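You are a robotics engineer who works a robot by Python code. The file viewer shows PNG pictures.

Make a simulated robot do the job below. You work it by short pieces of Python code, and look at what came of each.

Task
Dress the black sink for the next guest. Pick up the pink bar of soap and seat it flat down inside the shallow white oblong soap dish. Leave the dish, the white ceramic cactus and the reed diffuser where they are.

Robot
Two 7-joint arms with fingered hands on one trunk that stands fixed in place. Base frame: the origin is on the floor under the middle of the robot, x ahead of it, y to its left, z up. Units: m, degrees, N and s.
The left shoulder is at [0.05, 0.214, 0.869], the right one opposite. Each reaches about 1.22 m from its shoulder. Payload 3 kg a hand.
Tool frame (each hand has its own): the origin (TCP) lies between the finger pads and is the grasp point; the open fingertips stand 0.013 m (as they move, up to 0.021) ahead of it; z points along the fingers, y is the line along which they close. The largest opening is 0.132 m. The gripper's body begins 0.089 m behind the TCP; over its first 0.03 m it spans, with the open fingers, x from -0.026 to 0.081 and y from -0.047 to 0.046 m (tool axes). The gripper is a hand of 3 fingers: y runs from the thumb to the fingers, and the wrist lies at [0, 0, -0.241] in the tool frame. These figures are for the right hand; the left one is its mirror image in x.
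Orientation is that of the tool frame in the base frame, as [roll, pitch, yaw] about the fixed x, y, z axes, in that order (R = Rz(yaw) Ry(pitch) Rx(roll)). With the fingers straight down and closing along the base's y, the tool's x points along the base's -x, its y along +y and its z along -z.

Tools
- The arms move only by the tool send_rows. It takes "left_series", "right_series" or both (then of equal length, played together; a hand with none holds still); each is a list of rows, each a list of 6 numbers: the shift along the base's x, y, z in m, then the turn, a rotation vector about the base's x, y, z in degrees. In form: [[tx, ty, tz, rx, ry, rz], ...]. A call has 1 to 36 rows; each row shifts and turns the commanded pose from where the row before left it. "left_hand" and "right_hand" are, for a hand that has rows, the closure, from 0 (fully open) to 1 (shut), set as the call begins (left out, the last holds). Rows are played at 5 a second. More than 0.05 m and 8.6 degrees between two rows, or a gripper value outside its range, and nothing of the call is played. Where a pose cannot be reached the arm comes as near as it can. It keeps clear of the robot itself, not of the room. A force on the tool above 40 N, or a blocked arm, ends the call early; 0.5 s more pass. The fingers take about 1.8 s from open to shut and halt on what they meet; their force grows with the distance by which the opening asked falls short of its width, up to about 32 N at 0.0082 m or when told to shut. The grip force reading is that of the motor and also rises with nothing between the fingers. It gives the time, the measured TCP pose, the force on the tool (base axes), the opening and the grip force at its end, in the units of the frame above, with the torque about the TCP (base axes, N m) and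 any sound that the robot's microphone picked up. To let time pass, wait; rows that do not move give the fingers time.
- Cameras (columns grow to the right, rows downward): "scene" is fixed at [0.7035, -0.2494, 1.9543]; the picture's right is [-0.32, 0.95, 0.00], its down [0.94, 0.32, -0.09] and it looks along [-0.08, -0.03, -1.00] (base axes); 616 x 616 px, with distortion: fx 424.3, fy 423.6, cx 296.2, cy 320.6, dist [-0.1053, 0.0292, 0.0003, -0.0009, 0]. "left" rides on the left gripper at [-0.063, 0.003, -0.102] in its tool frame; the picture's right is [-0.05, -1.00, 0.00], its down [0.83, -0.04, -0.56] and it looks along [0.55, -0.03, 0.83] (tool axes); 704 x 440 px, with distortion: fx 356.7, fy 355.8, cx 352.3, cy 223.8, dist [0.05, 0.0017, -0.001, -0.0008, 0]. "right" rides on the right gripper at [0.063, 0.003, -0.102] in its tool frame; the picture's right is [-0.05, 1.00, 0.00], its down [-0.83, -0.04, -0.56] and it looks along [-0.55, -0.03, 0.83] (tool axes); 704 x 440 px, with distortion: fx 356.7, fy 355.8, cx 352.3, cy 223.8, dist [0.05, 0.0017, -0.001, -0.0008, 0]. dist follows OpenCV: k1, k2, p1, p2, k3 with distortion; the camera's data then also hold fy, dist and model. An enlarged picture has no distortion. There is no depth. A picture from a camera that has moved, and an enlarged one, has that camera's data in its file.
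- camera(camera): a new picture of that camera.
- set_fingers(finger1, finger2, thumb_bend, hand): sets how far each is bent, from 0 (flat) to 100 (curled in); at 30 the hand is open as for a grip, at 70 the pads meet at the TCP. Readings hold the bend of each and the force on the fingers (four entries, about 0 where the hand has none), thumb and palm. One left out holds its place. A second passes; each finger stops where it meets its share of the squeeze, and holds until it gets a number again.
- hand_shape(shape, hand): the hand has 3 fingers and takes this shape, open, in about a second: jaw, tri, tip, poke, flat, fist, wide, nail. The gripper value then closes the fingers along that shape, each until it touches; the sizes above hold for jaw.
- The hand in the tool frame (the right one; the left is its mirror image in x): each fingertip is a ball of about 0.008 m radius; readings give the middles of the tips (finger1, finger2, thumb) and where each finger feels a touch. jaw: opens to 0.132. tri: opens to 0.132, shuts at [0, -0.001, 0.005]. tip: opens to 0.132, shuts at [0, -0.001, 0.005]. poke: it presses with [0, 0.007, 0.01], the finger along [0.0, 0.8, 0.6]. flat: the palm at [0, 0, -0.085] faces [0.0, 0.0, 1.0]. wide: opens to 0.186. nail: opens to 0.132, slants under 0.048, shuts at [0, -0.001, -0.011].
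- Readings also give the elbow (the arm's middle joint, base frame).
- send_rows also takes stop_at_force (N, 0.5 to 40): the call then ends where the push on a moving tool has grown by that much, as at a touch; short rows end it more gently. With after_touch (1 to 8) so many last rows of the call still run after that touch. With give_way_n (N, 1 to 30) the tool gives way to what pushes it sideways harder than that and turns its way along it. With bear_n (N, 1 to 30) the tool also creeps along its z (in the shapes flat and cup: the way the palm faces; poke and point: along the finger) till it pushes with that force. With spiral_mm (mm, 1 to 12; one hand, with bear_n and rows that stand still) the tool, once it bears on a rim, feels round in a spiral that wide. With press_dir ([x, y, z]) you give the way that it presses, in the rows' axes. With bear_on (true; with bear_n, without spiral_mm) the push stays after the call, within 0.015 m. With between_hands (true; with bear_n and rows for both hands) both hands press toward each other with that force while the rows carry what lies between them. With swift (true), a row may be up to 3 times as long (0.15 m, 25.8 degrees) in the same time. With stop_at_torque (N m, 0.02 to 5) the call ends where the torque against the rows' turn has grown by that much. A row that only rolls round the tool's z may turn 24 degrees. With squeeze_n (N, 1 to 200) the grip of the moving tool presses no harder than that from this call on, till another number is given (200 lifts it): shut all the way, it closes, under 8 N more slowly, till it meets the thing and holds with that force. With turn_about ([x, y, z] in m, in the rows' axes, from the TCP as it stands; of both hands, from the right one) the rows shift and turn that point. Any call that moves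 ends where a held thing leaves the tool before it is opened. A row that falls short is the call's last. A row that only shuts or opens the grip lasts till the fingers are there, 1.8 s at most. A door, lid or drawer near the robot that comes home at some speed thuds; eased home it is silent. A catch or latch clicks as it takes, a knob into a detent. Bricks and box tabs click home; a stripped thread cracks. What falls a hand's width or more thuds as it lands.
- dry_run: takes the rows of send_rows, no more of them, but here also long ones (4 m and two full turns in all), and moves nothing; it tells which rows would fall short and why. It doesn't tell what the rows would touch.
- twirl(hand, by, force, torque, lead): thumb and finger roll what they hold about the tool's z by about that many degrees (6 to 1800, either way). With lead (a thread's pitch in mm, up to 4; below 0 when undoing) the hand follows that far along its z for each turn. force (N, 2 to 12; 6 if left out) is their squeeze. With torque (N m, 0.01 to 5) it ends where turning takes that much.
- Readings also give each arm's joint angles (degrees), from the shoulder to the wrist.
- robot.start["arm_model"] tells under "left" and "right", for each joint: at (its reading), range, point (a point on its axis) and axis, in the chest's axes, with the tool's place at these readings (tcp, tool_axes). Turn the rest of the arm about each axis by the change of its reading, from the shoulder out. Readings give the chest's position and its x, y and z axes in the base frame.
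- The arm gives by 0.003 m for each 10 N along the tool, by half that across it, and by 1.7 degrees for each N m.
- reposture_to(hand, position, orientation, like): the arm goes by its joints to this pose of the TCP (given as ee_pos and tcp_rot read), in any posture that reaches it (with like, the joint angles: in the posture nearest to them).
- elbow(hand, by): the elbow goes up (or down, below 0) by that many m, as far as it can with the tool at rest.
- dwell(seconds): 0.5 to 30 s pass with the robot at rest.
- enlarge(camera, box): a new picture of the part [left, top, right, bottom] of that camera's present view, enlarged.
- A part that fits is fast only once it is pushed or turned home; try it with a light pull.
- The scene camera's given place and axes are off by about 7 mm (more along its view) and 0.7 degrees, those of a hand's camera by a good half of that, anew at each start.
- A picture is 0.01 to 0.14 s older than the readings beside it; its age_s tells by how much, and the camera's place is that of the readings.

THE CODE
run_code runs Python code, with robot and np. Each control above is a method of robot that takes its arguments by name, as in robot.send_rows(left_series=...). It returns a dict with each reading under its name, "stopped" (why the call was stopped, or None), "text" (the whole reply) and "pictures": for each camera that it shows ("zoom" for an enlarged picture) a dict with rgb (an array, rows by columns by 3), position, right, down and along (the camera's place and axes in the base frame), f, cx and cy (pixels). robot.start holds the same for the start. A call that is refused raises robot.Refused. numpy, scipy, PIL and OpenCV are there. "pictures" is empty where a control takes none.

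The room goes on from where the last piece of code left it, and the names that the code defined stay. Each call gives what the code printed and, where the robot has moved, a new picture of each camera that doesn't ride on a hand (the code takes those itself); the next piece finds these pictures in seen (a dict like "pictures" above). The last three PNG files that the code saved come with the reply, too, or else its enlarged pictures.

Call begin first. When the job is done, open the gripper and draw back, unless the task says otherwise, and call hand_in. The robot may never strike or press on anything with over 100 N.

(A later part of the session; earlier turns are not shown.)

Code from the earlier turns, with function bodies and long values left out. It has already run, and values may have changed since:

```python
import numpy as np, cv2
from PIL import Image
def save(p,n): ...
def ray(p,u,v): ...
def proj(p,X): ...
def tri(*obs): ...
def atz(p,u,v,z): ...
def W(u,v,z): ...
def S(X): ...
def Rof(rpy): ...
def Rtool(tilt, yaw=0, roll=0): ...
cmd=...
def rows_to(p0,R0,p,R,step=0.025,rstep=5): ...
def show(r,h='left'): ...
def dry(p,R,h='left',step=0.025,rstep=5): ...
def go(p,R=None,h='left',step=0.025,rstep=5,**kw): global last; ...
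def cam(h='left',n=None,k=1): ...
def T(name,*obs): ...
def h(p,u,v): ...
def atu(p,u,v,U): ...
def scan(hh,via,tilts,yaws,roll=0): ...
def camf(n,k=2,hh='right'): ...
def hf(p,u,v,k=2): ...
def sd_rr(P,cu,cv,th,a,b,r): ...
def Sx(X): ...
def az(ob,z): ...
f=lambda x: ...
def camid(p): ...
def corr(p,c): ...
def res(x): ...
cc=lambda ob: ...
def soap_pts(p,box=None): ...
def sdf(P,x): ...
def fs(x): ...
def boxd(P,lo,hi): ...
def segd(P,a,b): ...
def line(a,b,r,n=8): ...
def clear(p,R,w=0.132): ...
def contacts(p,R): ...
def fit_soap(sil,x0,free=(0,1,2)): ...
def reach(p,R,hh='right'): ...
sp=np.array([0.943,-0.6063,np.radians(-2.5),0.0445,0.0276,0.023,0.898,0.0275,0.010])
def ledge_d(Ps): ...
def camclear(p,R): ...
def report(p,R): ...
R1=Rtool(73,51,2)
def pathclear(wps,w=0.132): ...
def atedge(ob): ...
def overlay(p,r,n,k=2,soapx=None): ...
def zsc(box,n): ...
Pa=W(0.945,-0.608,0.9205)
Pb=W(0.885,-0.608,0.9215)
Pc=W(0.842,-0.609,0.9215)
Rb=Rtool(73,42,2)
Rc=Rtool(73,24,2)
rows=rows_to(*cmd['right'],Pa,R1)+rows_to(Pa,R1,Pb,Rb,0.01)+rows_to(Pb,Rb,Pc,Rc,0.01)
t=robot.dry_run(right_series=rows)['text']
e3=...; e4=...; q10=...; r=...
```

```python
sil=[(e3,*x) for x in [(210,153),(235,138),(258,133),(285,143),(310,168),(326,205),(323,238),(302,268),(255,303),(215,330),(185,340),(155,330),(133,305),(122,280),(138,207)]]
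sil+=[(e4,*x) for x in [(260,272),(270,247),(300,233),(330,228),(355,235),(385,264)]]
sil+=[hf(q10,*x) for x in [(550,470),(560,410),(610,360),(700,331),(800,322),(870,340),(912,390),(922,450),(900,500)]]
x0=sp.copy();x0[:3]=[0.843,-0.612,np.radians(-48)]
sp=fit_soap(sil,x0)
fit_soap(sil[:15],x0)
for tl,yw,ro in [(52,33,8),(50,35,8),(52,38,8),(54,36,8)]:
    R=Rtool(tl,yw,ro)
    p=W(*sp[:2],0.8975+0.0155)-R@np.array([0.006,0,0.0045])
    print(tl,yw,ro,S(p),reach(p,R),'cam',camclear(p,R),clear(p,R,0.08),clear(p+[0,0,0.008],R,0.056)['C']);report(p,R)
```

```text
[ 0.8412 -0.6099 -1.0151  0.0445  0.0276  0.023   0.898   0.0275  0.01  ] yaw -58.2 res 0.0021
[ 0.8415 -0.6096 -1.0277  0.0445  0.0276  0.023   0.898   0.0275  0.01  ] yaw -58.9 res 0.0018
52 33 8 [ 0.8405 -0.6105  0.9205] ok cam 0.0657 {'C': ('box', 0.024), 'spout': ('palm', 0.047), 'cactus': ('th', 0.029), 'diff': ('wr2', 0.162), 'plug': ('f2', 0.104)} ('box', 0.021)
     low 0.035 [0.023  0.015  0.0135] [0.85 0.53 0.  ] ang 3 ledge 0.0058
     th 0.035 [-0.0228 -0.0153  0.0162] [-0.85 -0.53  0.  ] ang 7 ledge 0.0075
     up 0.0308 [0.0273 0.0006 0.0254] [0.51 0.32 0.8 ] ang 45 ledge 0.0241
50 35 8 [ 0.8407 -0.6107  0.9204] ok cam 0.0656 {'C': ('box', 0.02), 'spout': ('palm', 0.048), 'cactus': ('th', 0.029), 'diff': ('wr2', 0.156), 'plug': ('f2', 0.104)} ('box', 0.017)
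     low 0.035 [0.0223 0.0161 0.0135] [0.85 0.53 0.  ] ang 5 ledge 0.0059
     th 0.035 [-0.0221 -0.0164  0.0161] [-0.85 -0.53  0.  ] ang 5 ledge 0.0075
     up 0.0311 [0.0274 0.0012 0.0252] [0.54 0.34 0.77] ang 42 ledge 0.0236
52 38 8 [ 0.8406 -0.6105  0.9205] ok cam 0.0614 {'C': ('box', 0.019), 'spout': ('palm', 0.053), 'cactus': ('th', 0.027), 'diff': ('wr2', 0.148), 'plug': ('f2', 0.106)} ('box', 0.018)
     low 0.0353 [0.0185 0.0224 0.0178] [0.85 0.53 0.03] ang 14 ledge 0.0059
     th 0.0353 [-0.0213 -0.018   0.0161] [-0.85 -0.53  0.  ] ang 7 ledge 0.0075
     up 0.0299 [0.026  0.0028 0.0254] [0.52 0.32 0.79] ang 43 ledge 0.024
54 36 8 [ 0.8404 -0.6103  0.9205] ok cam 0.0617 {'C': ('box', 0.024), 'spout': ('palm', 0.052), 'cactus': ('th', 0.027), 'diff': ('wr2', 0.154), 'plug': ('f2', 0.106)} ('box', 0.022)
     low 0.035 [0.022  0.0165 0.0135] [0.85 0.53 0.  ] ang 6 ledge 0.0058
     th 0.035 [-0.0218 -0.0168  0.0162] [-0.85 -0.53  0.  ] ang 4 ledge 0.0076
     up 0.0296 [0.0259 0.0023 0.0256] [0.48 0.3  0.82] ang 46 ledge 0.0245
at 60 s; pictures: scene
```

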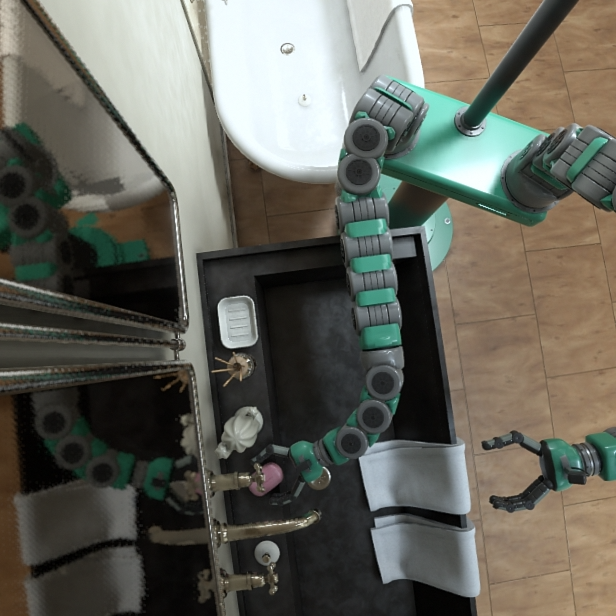

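```python
R2=Rtool(51,31.5,9.7);off=np.array([0.006,0,0.0045])
G2=W(0.8413,-0.6098,0.8975+0.016)-R2@off
R3=Rtool(51,90,9.7);D3=W(0.459,-0.645,0.906+0.016)-R3@off
wps=[cmd['right'],(G2,R2),(W(0.80,-0.52,0.94),R2),(W(0.68,-0.50,0.97),Rtool(51,45,9.7)),(W(0.47,-0.53,0.98),R3),(D3+[0,0,0.04],R3),(D3,R3)]
rows=sum([rows_to(*a,*b,0.04,8) for a,b in zip(wps[:-1],wps[1:])],[])
print(len(rows),pathclear(wps,0.08))
t=robot.dry_run(right_series=rows)['text'];print(t)
if 'every row' in t:
    go(cmd['right'][0]+[0,0,0.003],None,'right',step=0.002)
    r=go(G2,R2,'right',step=0.002,rstep=2,stop_at_force=3)
    print([S(np.array(r['right_ee_pos'])+Rof(r['right_tcp_rot'])@np.array(t)) for t in r['right_fingertips']])
    q10=cam('right');overlay(q10,r,'a.png');e3=zsc([230,440,330,540],'b.png')
    e4=robot.enlarge(camera='left',box=[260,30,480,190])['pictures']['zoom'];e4['id']='left';save(e4,'c.png')
```

```text
21 {'C': ('box', 0.023), 'spout': ('f2', 0.036), 'cactus': ('th', 0.03), 'diff': ('th', 0.037), 'plug': ('f1', 0.102), 'ledge': ('cam', 0.0238)}
every row is in reach
right fingertips at the last pose, as now bent (base frame): [[0.664, -0.357, 0.923], [0.678, -0.353, 0.943], [0.701, -0.449, 0.921]]
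t 60.6 stopped None | S [ 0.8426 -0.6074  0.9223] pos [1.0168, -0.2122, 0.9223] rot [172.8, 72.8, 131.0] F [0.7, 0.1, 0.3] M [-0.05, -0.02, -0.01] w 0.081 gf 0.1 ff [0.0, 0.0, 0.0, 0.0, 0.1, 0.0] q [12.4, 31.5, -19.6, -0.4, -75.3, 22.9, -2.4] elbow [ 0.4811 -0.3297  1.0265]
t 63.4 stopped None | S [ 0.8405 -0.6106  0.9217] pos [1.0162, -0.2159, 0.9217] rot [168.6, 50.1, 130.6] F [0.3, 0.1, -0.2] M [0.02, -0.03, 0.0] w 0.081 gf 0.0 ff [0.0, 0.0, 0.0, 0.0, 0.0, 0.1] q [7.8, 28.5, -12.7, -0.7, -40.1, 22.2, -21.8] elbow [ 0.4784 -0.365   1.1004]
[array([ 0.8832, -0.5868,  0.915 ]), array([ 0.8887, -0.6008,  0.9334]), array([ 0.798 , -0.6344,  0.9124])]
at 63 s; pictures: scene, a.png, b.png, c.png
```

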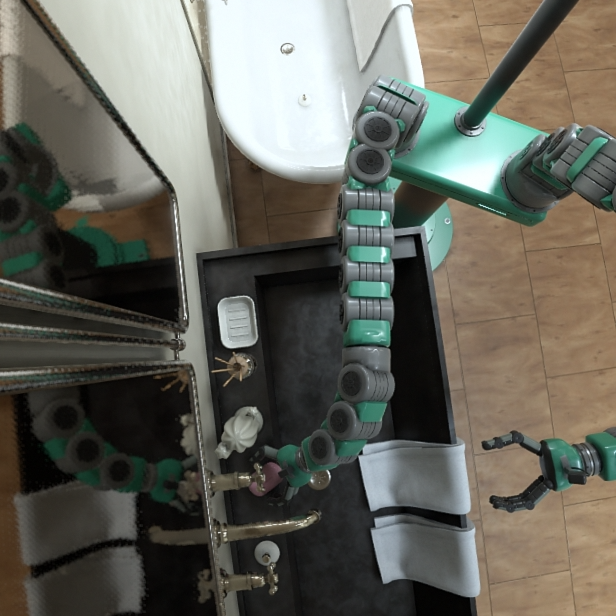

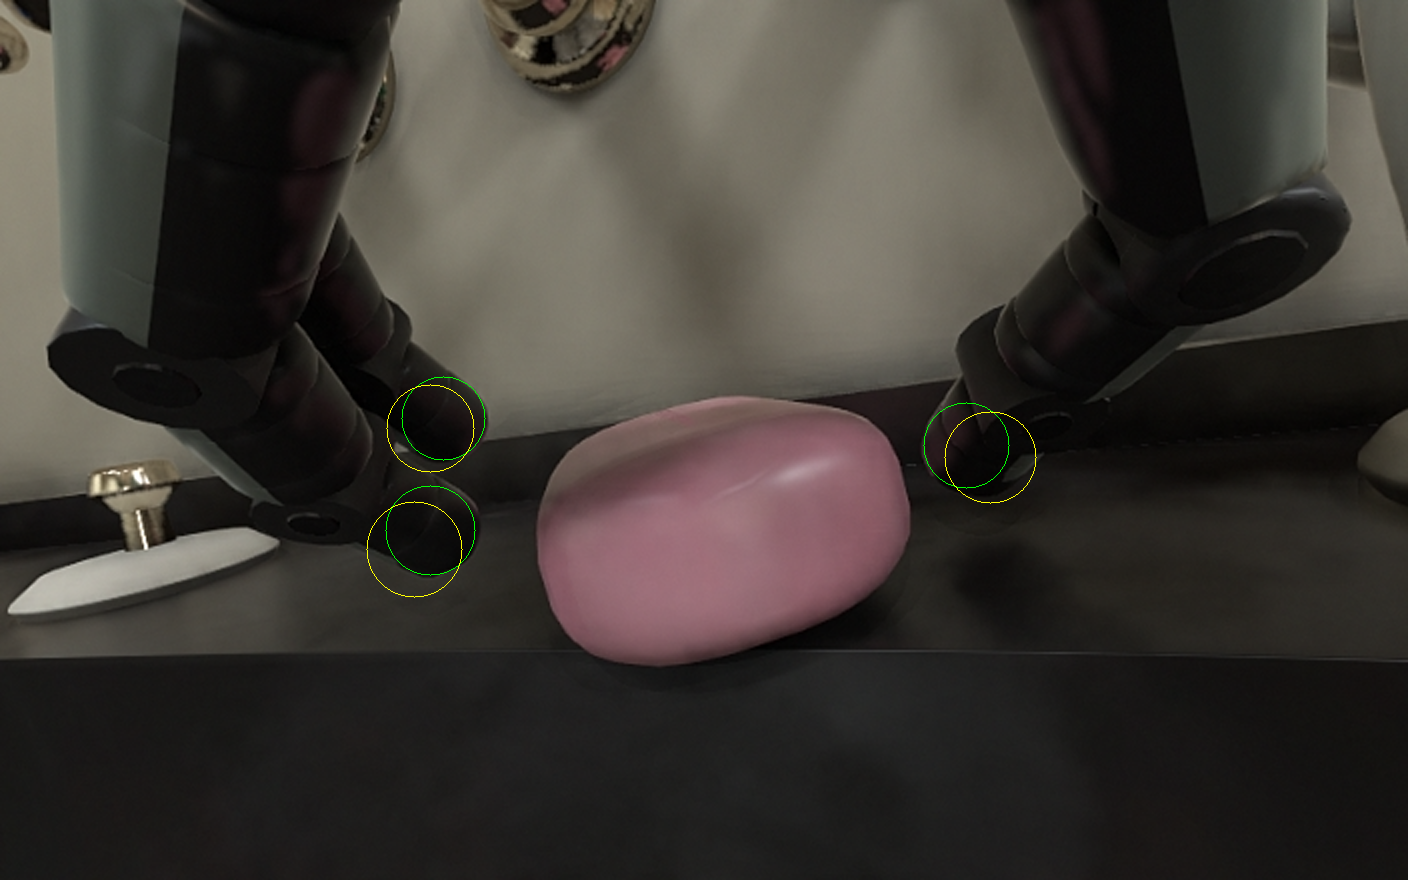

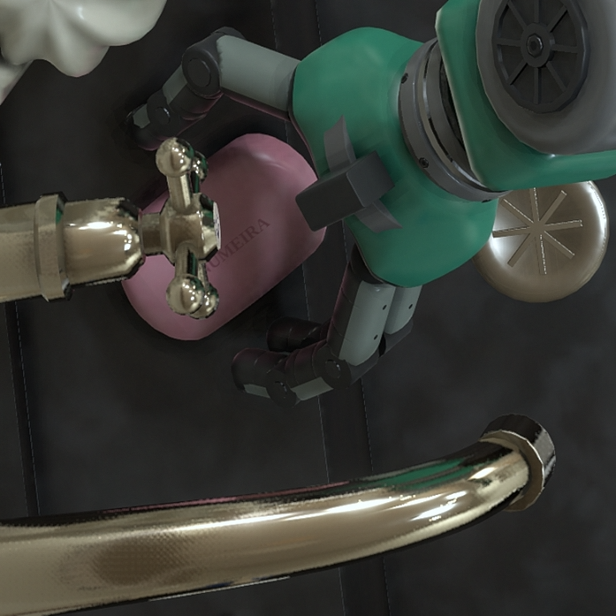

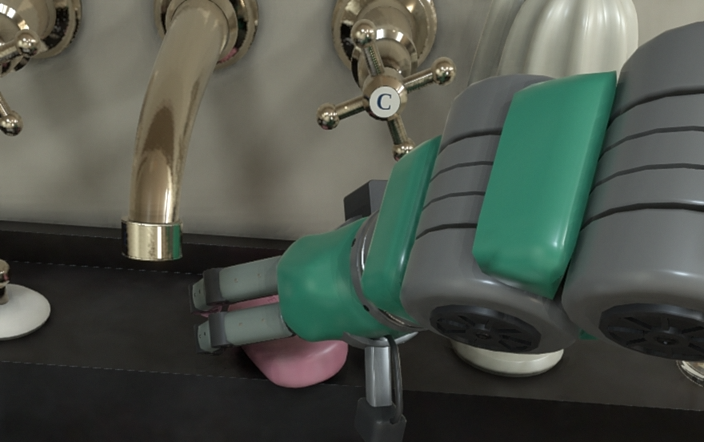

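```python
r=robot.send_rows(right_series=[[0]*6],squeeze_n=10)
r=robot.set_fingers(finger1=53,thumb_bend=52,finger2=48,hand='right');show(r,'right');print(r['right_fingertips'],r.get('right_touch'),r['right_bend'])
r=robot.set_fingers(finger1=70,thumb_bend=70,hand='right');show(r,'right');print(r['right_fingertips'],r.get('right_touch'),r['right_bend'])
r=robot.dwell(seconds=0.5);show(r,'right');print(r['right_fingertips'],r.get('right_touch'),r['right_bend'],r['right_mean force'])
q11=cam('right');overlay(q11,r,'a.png');e3=zsc([230,440,330,540],'b.png')
```

```text
t 64.6 stopped None | S [ 0.8409 -0.6102  0.922 ] pos [1.0164, -0.2154, 0.922] rot [168.5, 50.3, 130.6] F [0.1, 0.1, -0.3] M [0.02, 0.03, -0.03] w 0.0615 gf 0.0 ff [0.2, 0.1, 0.0, 0.1, 0.1, 0.0] q [7.8, 28.5, -12.7, -0.7, -40.2, 22.2, -21.7] elbow [ 0.4766 -0.3651  1.1024]
[[0.0119, 0.0372, 0.0065], [-0.0117, 0.0454, 0.0051], [0.0007, -0.0388, 0.0038]] None [52.0, 48.0, 52.0]
t 65.9 stopped None | S [ 0.8391 -0.61    0.9216] pos [1.0147, -0.216, 0.9216] rot [168.5, 50.3, 130.6] F [-0.1, -1.0, 2.2] M [0.01, -0.01, 0.01] w 0.0545 gf 2.3 ff [2.3, 0.0, 0.0, 0.1, 2.9, 0.0] q [7.8, 28.5, -12.7, -0.7, -40.2, 22.2, -21.7] elbow [ 0.4766 -0.3651  1.1024]
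[[0.0115, 0.0363, 0.0086], [-0.0117, 0.0454, 0.0051], [0.0, -0.0321, 0.0081]] [[0.01, 0.0297, 0.0096], None, [0.0011, -0.0249, 0.0087]] [52.0, 48.0, 62.0]
t 66.4 stopped None | S [ 0.8391 -0.61    0.9214] pos [1.0147, -0.216, 0.9214] rot [168.5, 50.3, 130.6] F [-0.3, 0.0, 1.5] M [-0.03, 0.01, 0.02] w 0.0545 gf 3.0 ff [2.2, 0.1, 0.0, 0.0, 2.8, 0.0] q [7.8, 28.5, -12.7, -0.7, -40.2, 22.2, -21.7] elbow [ 0.4766 -0.3651  1.1024]
[[0.0115, 0.0363, 0.0086], [-0.0117, 0.0454, 0.0051], [0.0, -0.0321, 0.0081]] [[0.0097, 0.0299, 0.01], None, [0.0008, -0.0249, 0.0085]] [52.0, 48.0, 62.0] [-0.59, 0.05, 1.31]
at 66 s; pictures: scene, a.png, b.png
```

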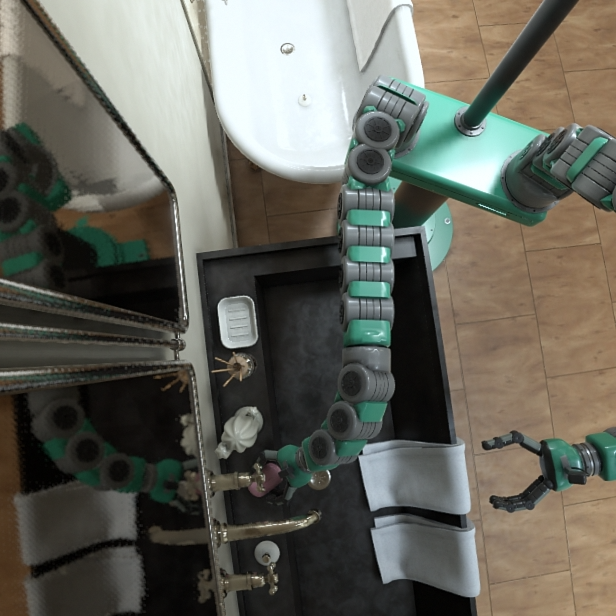

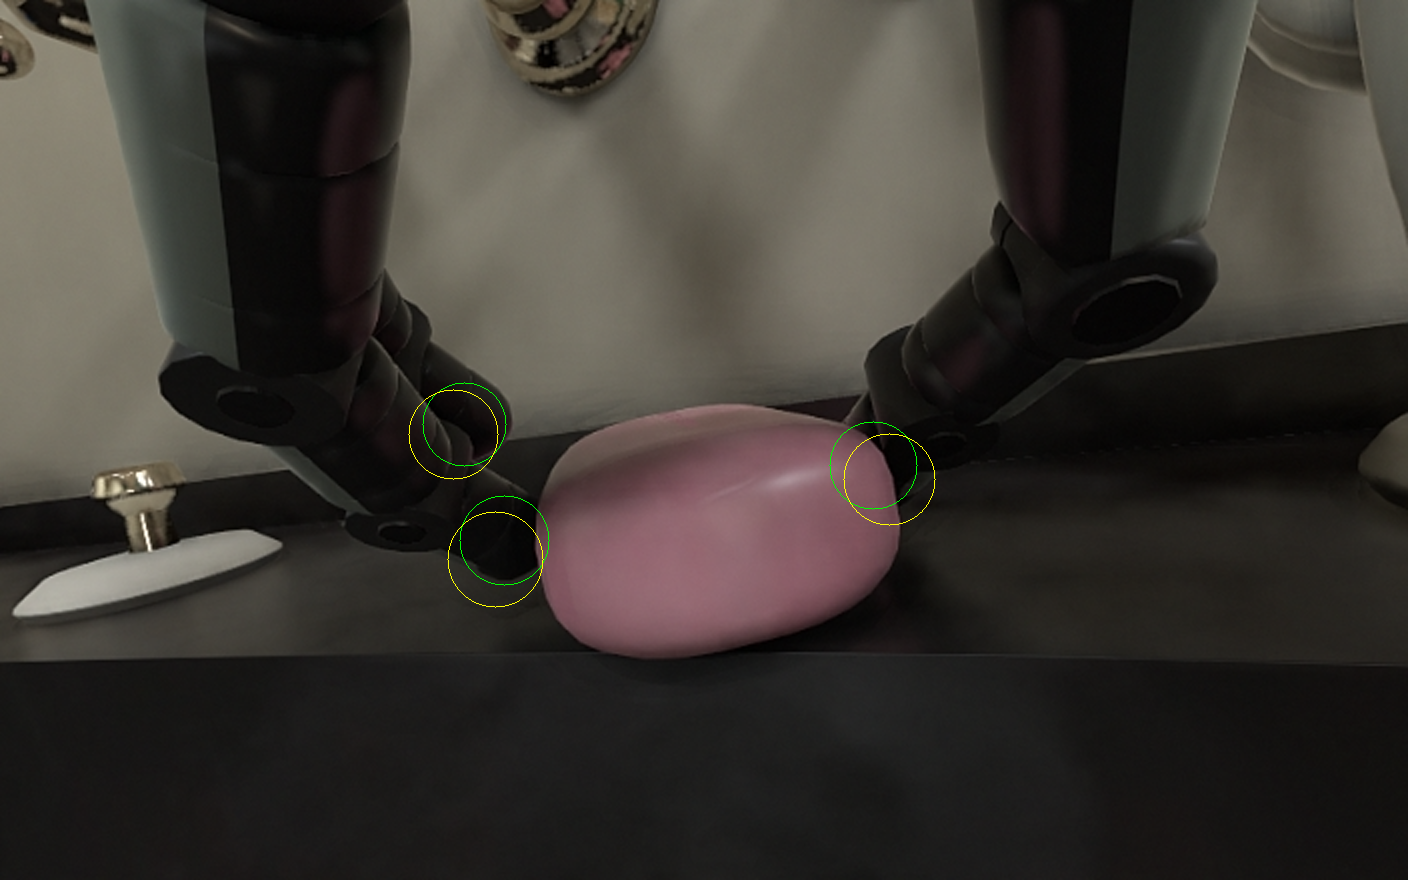

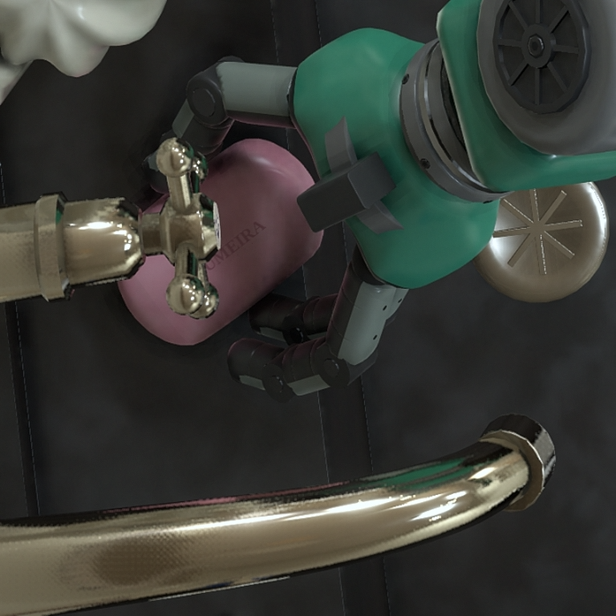

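```python
def fing(r): print('   tips',r['right_fingertips'],'touch',r.get('right_touch'),r['right_bend'],r.get('right_mean force'))
r=robot.send_rows(right_series=[[0]*6],squeeze_n=24);show(r,'right');fing(r)
r=robot.set_fingers(finger1=70,thumb_bend=70,hand='right');show(r,'right');fing(r)
r=robot.dwell(seconds=0.5);show(r,'right');fing(r)
q11=cam('right');overlay(q11,r,'a.png');e3=zsc([230,440,330,540],'b.png')
```

```text
t 66.6 stopped None | S [ 0.8391 -0.61    0.9215] pos [1.0147, -0.216, 0.9215] rot [168.5, 50.3, 130.6] F [-1.0, -0.5, 0.5] M [0.03, 0.0, 0.02] w 0.0545 gf 2.6 ff [2.3, 0.0, 0.0, 0.0, 2.9, 0.0] q [7.8, 28.5, -12.7, -0.7, -40.2, 22.2, -21.7] elbow [ 0.4766 -0.3651  1.1024]
   tips [[0.0115, 0.0363, 0.0086], [-0.0117, 0.0454, 0.0051], [0.0, -0.0321, 0.0081]] touch [[0.0096, 0.0304, 0.0096], None, [0.001, -0.0244, 0.0085]] [52.0, 48.0, 62.0] [-0.35, -1.03, 1.4]
t 67.5 stopped None | S [ 0.8401 -0.6098  0.9211] pos [1.0155, -0.2154, 0.9211] rot [168.5, 50.3, 130.6] F [-0.7, 0.8, 0.4] M [0.03, -0.05, -0.05] w 0.0509 gf 12.2 ff [12.3, 0.0, 0.0, 0.0, 12.6, 0.0] q [7.8, 28.5, -12.7, -0.7, -40.2, 22.2, -21.7] elbow [ 0.4766 -0.3651  1.1024]
   tips [[0.0121, 0.0395, 0.0096], [-0.0117, 0.0454, 0.0051], [0.0005, -0.0262, 0.008]] touch [[0.0108, 0.0341, 0.0083], None, [0.0006, -0.0201, 0.0084]] [50.0, 48.0, 64.0] [-0.11, -0.09, 0.34]
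t 68.0 stopped None | S [ 0.84   -0.6098  0.9211] pos [1.0154, -0.2154, 0.9211] rot [168.5, 50.3, 130.6] F [0.3, 0.0, 0.7] M [0.02, 0.03, 0.02] w 0.0509 gf 12.6 ff [12.5, 0.1, 0.1, 0.1, 12.4, 0.1] q [7.8, 28.5, -12.7, -0.7, -40.2, 22.2, -21.7] elbow [ 0.4766 -0.3651  1.1024]
   tips [[0.0121, 0.0395, 0.0096], [-0.0117, 0.0454, 0.0051], [0.0005, -0.0262, 0.008]] touch [[0.0104, 0.0342, 0.0084], None, [0.0011, -0.02, 0.0079]] [50.0, 48.0, 64.0] [0.39, 0.24, 0.4]
at 68 s; pictures: scene, a.png, b.png
```

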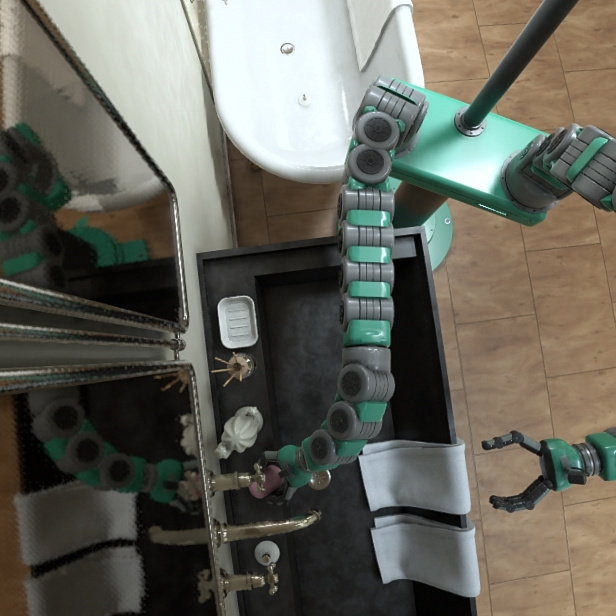

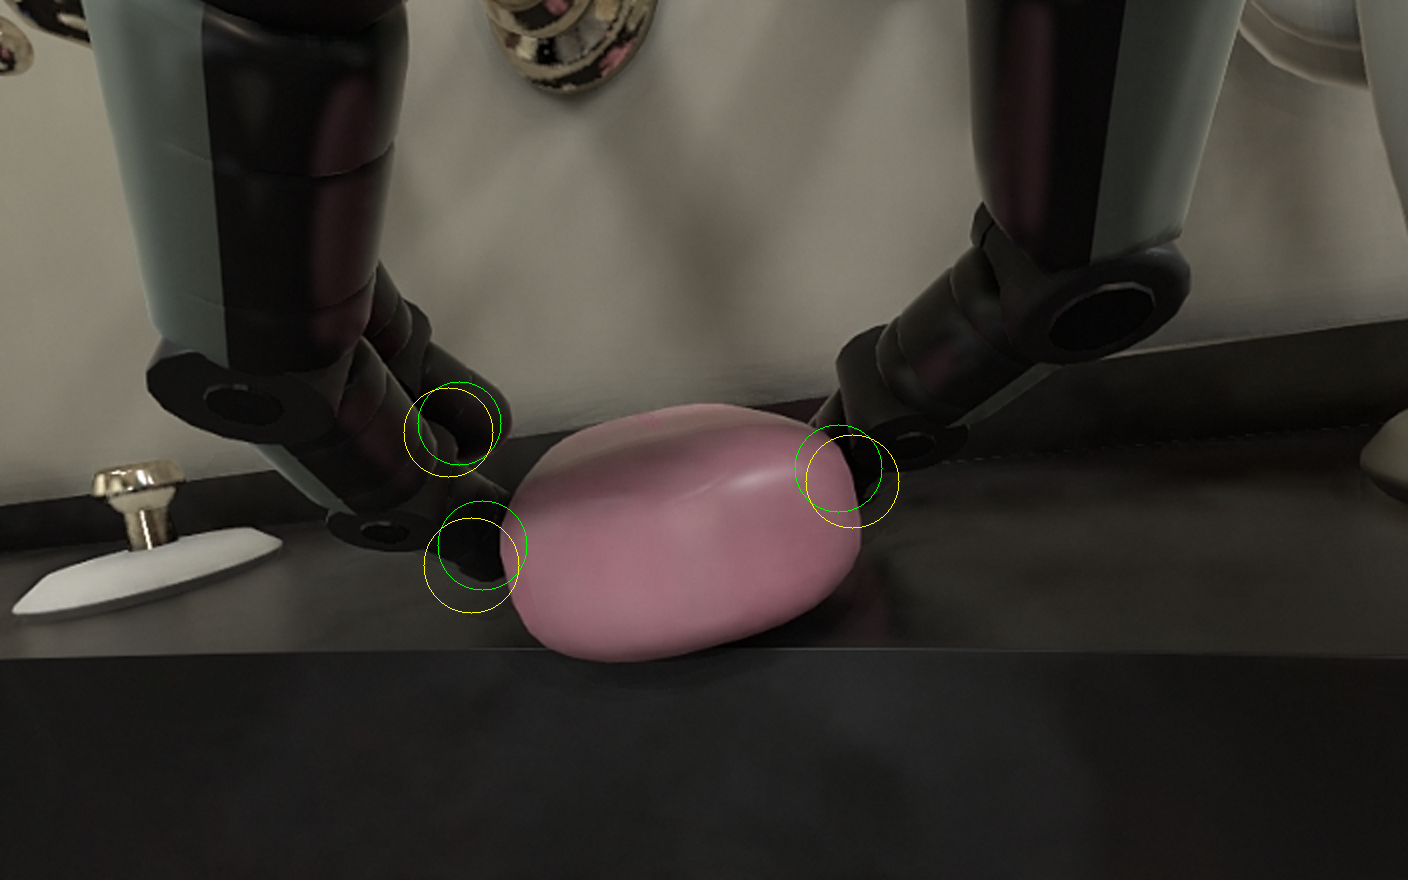

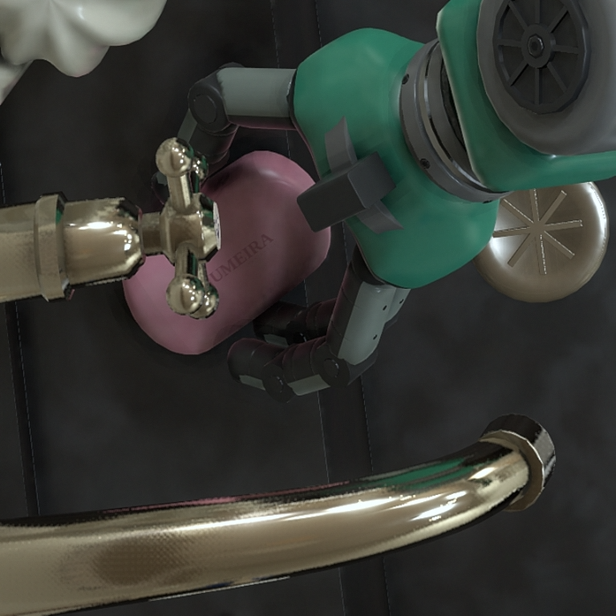

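```python
r=go(G2+[0,0,0.009],R2,'right',step=0.002);fing(r)
qa=cam('right')
r=robot.dwell(seconds=4);show(r,'right');fing(r)
qb=cam('right');overlay(qb,r,'a.png');e3=zsc([230,440,330,540],'b.png')
ims=[]
for p in [q11,qa,qb]:
    m=soap_pts(p);ys,xs=np.nonzero(m);print(xs.mean().round(1),ys.mean().round(1),len(xs));ims.append(cv2.resize(p['rgb'][::-1,::-1][170:350,220:470],None,fx=2,fy=2))
Image.fromarray(np.hstack(ims)).save('c.png')
```

```text
t 69.4 stopped None | S [ 0.8399 -0.6101  0.9309] pos [1.0154, -0.2157, 0.9309] rot [168.5, 50.3, 130.6] F [-0.9, 0.0, -0.8] M [-0.02, -0.01, 0.03] w 0.0509 gf 12.4 ff [12.4, 0.1, 0.0, 0.0, 12.4, 0.0] q [7.3, 28.4, -12.3, -0.9, -39.7, 22.4, -22.7] elbow [ 0.4777 -0.3667  1.104 ]
   tips [[0.0121, 0.0395, 0.0096], [-0.0117, 0.0454, 0.0051], [0.0005, -0.0262, 0.008]] touch [[0.0114, 0.0339, 0.0088], None, [0.0011, -0.0199, 0.0078]] [50.0, 48.0, 64.0] None
t 73.4 stopped None | S [ 0.8397 -0.6101  0.9307] pos [1.0153, -0.2158, 0.9307] rot [168.5, 50.3, 130.6] F [0.8, -0.5, -0.8] M [-0.01, -0.01, 0.03] w 0.0509 gf 12.1 ff [12.4, 0.0, 0.1, 0.0, 12.5, 0.1] q [7.3, 28.4, -12.3, -0.9, -39.8, 22.4, -22.7] elbow [ 0.4777 -0.3667  1.104 ]
   tips [[0.0121, 0.0395, 0.0096], [-0.0117, 0.0454, 0.0051], [0.0005, -0.0262, 0.008]] touch [[0.0113, 0.0338, 0.0087], None, [0.0002, -0.0202, 0.0085]] [50.0, 48.0, 64.0] [-0.12, 0.01, -1.05]
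360.2 166.3 15013
359.3 165.0 14889
359.6 165.1 15086
at 73 s; pictures: scene, a.png, b.png, c.png
```

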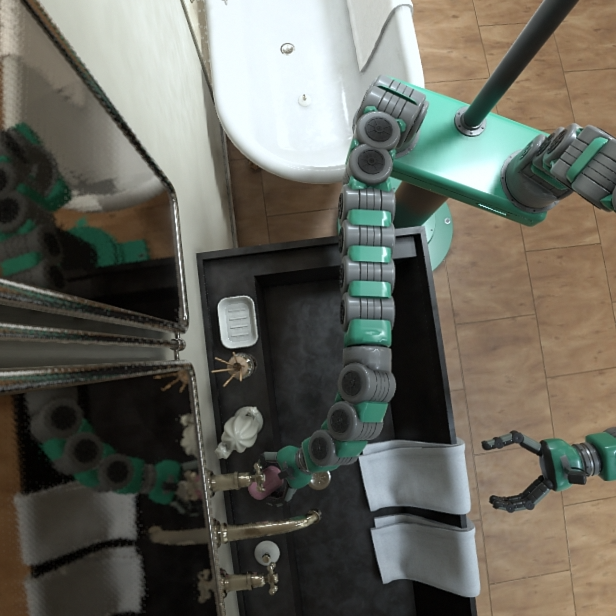

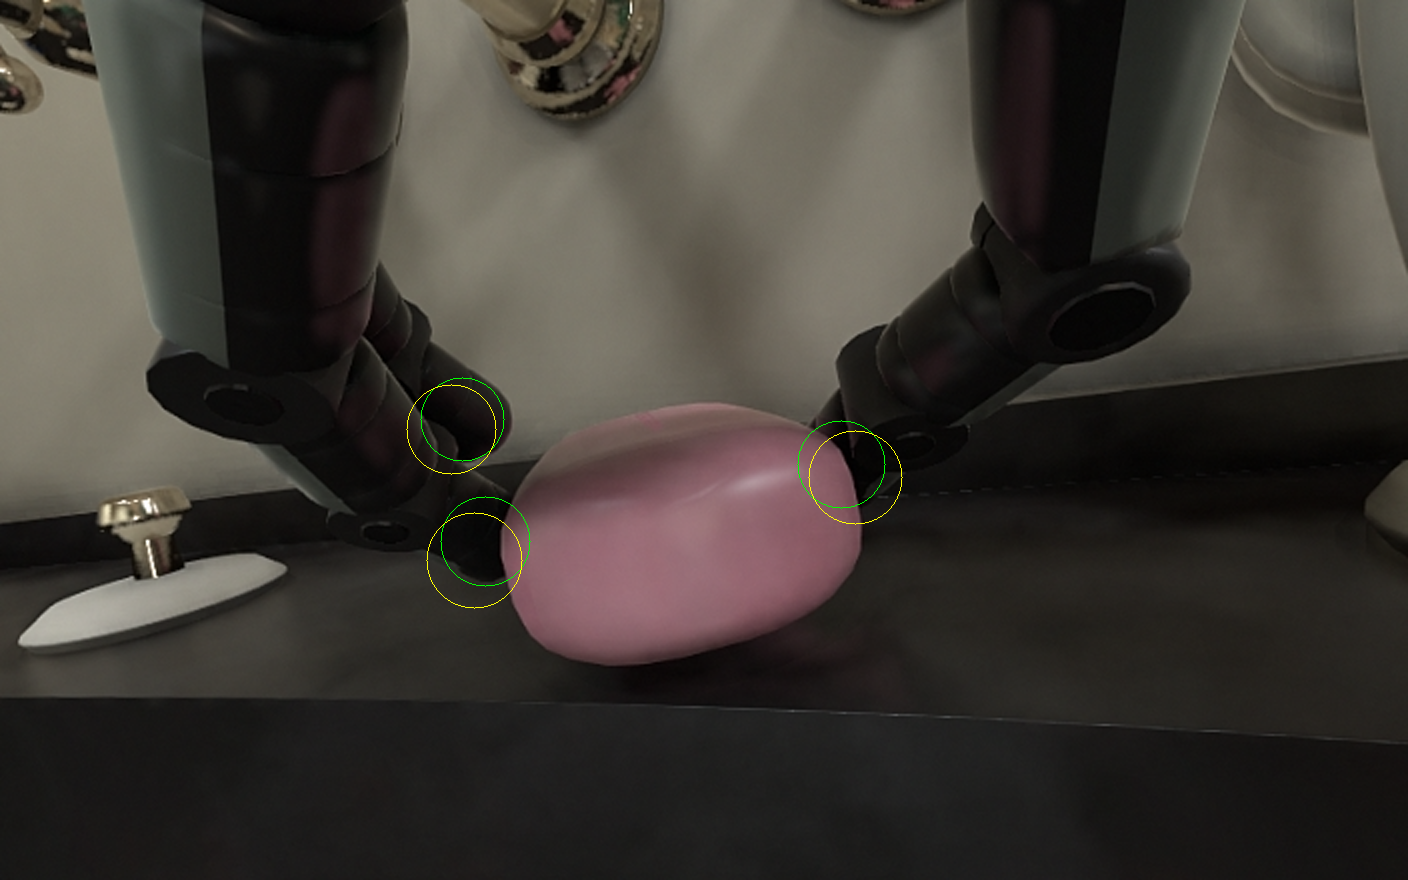

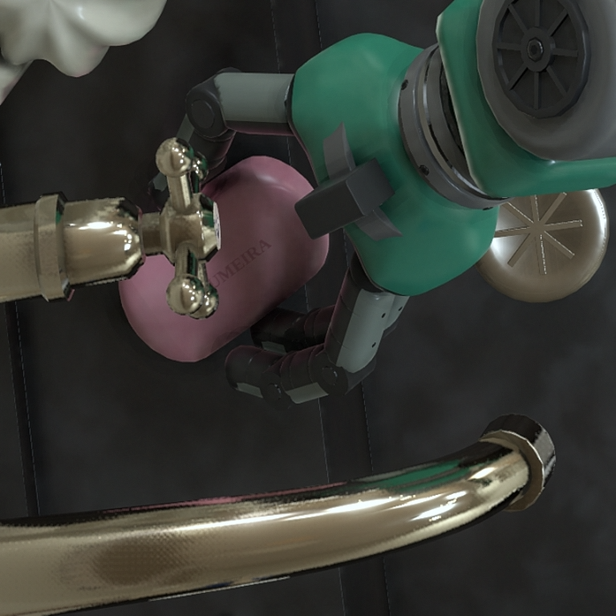

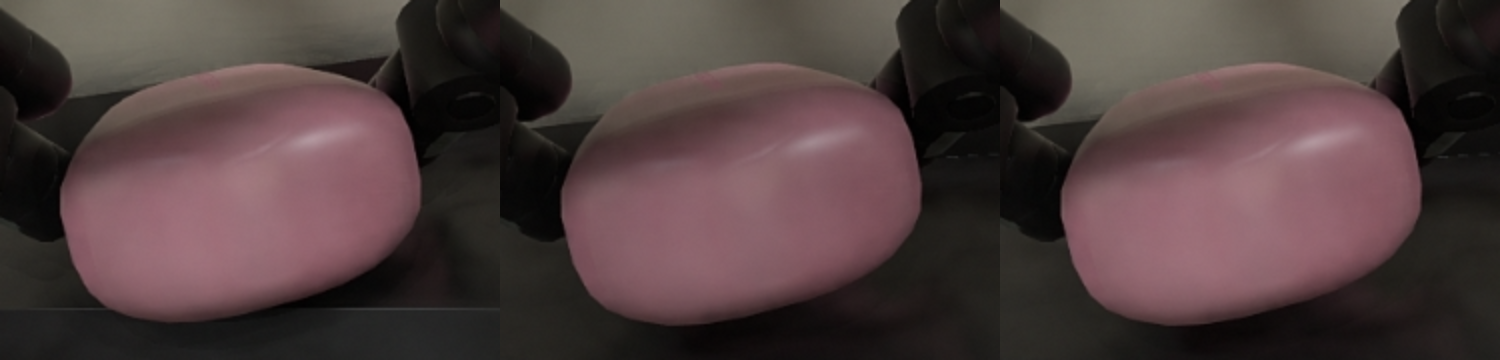

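```python
r=go(W(0.80,-0.52,0.94),R2,'right',step=0.008,stop_at_force=5)
if not r['stopped']: r=go(W(0.68,-0.50,0.97),Rtool(51,45,9.7),'right',step=0.012,rstep=2)
if not r['stopped']: r=go(W(0.52,-0.51,0.98),Rtool(51,72,9.7),'right',step=0.012,rstep=2)
fing(r)
qb=camf('a.png')
```

```text
t 77.9 stopped None | S [ 0.7984 -0.52    0.9411] pos [0.9409, -0.1503, 0.9411] rot [168.2, 49.8, 130.3] F [0.1, 1.0, -1.1] M [0.02, 0.03, 0.0] w 0.0509 gf 12.8 ff [12.2, 0.0, 0.0, 0.1, 12.4, 0.0] q [14.1, 21.9, -21.4, 6.8, -32.9, 20.0, -4.7] elbow [ 0.4411 -0.3005  1.1794]
t 80.5 stopped None | S [ 0.6788 -0.4978  0.9705] pos [0.8226, -0.1787, 0.9705] rot [168.0, 50.1, 143.8] F [-0.1, -0.4, -0.5] M [-0.03, 0.0, -0.05] w 0.0509 gf 12.2 ff [12.1, 0.0, 0.0, 0.0, 12.0, 0.0] q [5.0, 10.9, -19.5, 22.6, -21.6, 4.6, -10.2] elbow [ 0.3402 -0.2342  1.2865]
t 83.7 stopped None | S [ 0.5202 -0.5099  0.9792] pos [0.6826, -0.2542, 0.9792] rot [168.5, 50.0, 171.0] F [0.1, 0.0, -0.7] M [-0.02, 0.02, 0.0] w 0.0509 gf 11.5 ff [12.3, 0.0, 0.1, 0.0, 12.2, 0.0] q [11.7, 4.4, -8.3, 33.1, -47.9, -9.5, -31.9] elbow [ 0.2074 -0.3297  1.3579]
   tips [[0.0121, 0.0395, 0.0096], [-0.0117, 0.0454, 0.0051], [0.0005, -0.0262, 0.008]] touch [[0.0107, 0.0339, 0.0089], None, [0.0014, -0.0207, 0.0087]] [50.0, 48.0, 64.0] None
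at 84 s; pictures: scene, a.png
```

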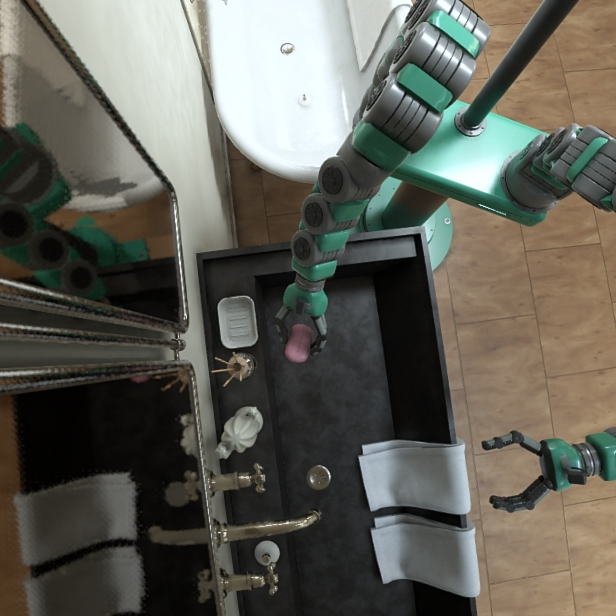

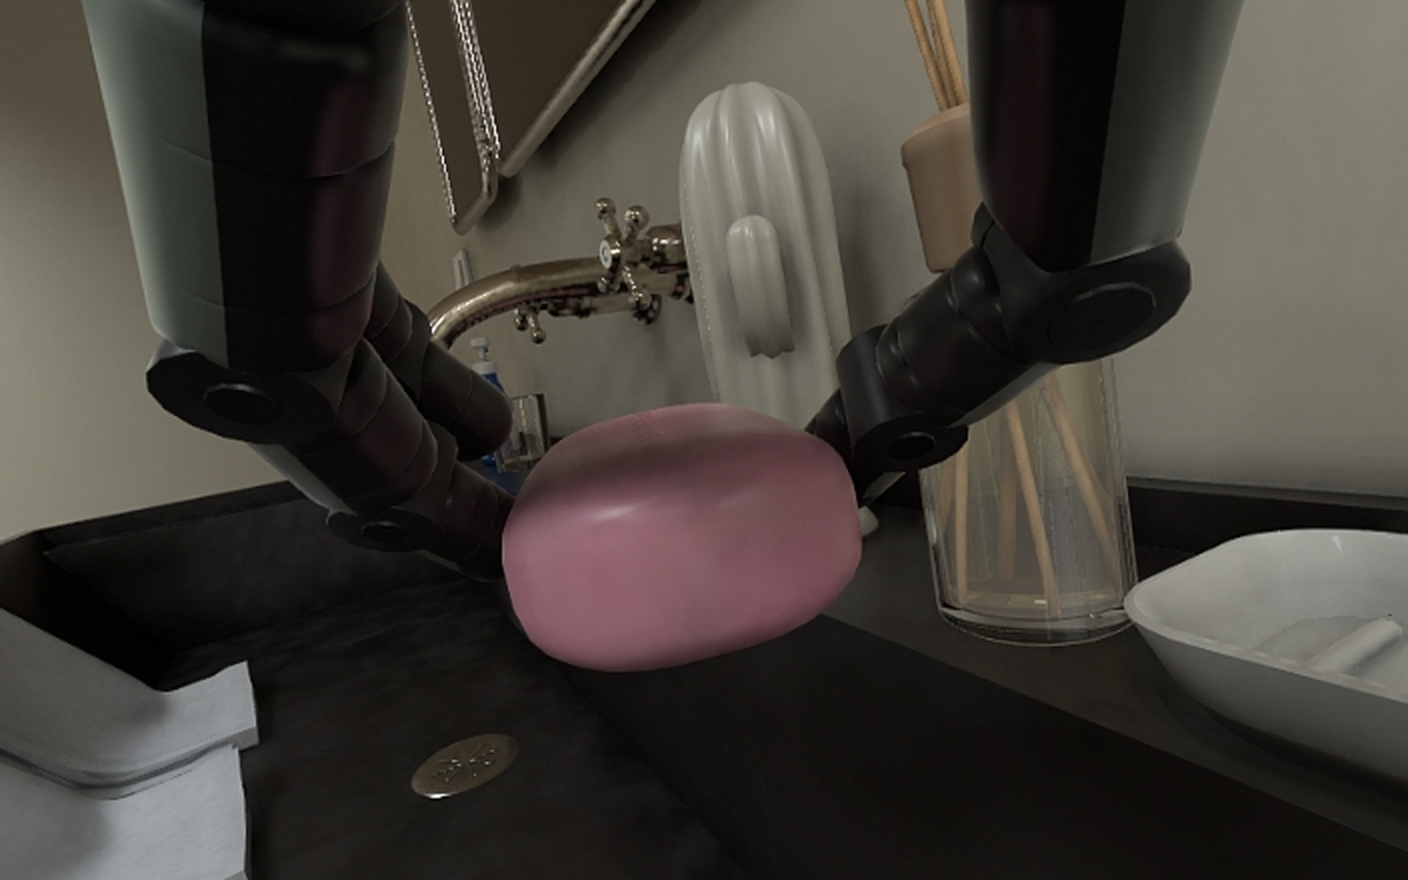

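```python
r=go(W(0.455,-0.565,0.975),Rtool(51,88,9.7),'right',step=0.01,rstep=2);fing(r)
t=dry(W(0.52,-0.24,1.09),Rtool(88,0))
if 'every row' in t['text']:
    go(W(0.52,-0.24,1.09),Rtool(88,0))
p4=cam('left','a.png',2);p4['id']='left'
e3=zsc([190,250,330,390],'b.png')
qb=camf('c.png')
```

```text
t 86.1 stopped None | S [ 0.4563 -0.5647  0.9748] pos [0.6465, -0.3303, 0.9748] rot [168.1, 50.2, -173.2] F [0.1, -0.7, -0.7] M [-0.02, 0.0, 0.0] w 0.0509 gf 12.2 ff [12.1, 0.0, 0.0, 0.0, 12.2, 0.1] q [32.4, 5.4, -6.4, 31.8, -81.2, -15.7, -29.7] elbow [ 0.1561 -0.4271  1.3485]
   tips [[0.0121, 0.0395, 0.0096], [-0.0117, 0.0454, 0.0051], [0.0005, -0.0262, 0.008]] touch [[0.0114, 0.0345, 0.0088], None, [0.0007, -0.0197, 0.0075]] [50.0, 48.0, 64.0] None
every row is in reach
left fingertips at the last pose, as now bent (base frame): [[0.622, 0.008, 1.101], [0.622, 0.009, 1.077], [0.524, -0.033, 1.088]]
t 89.0 stopped None | S [ 0.5206 -0.24    1.0911] pos [0.5732, -0.0075, 1.0911] rot [-175.1, 88.1, 118.9] F [-0.2, 0.0, 0.7] M [0.03, 0.01, -0.01] w 0.0884 gf 0.0 ff [0.0, 0.1, 0.1, 0.0, 0.1, 0.0] q [5.7, 7.3, 30.4, 33.9, 58.4, 13.1, -62.2] elbow [0.4533 0.2473 1.2322]
at 89 s; pictures: scene, a.png, b.png, c.png
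```

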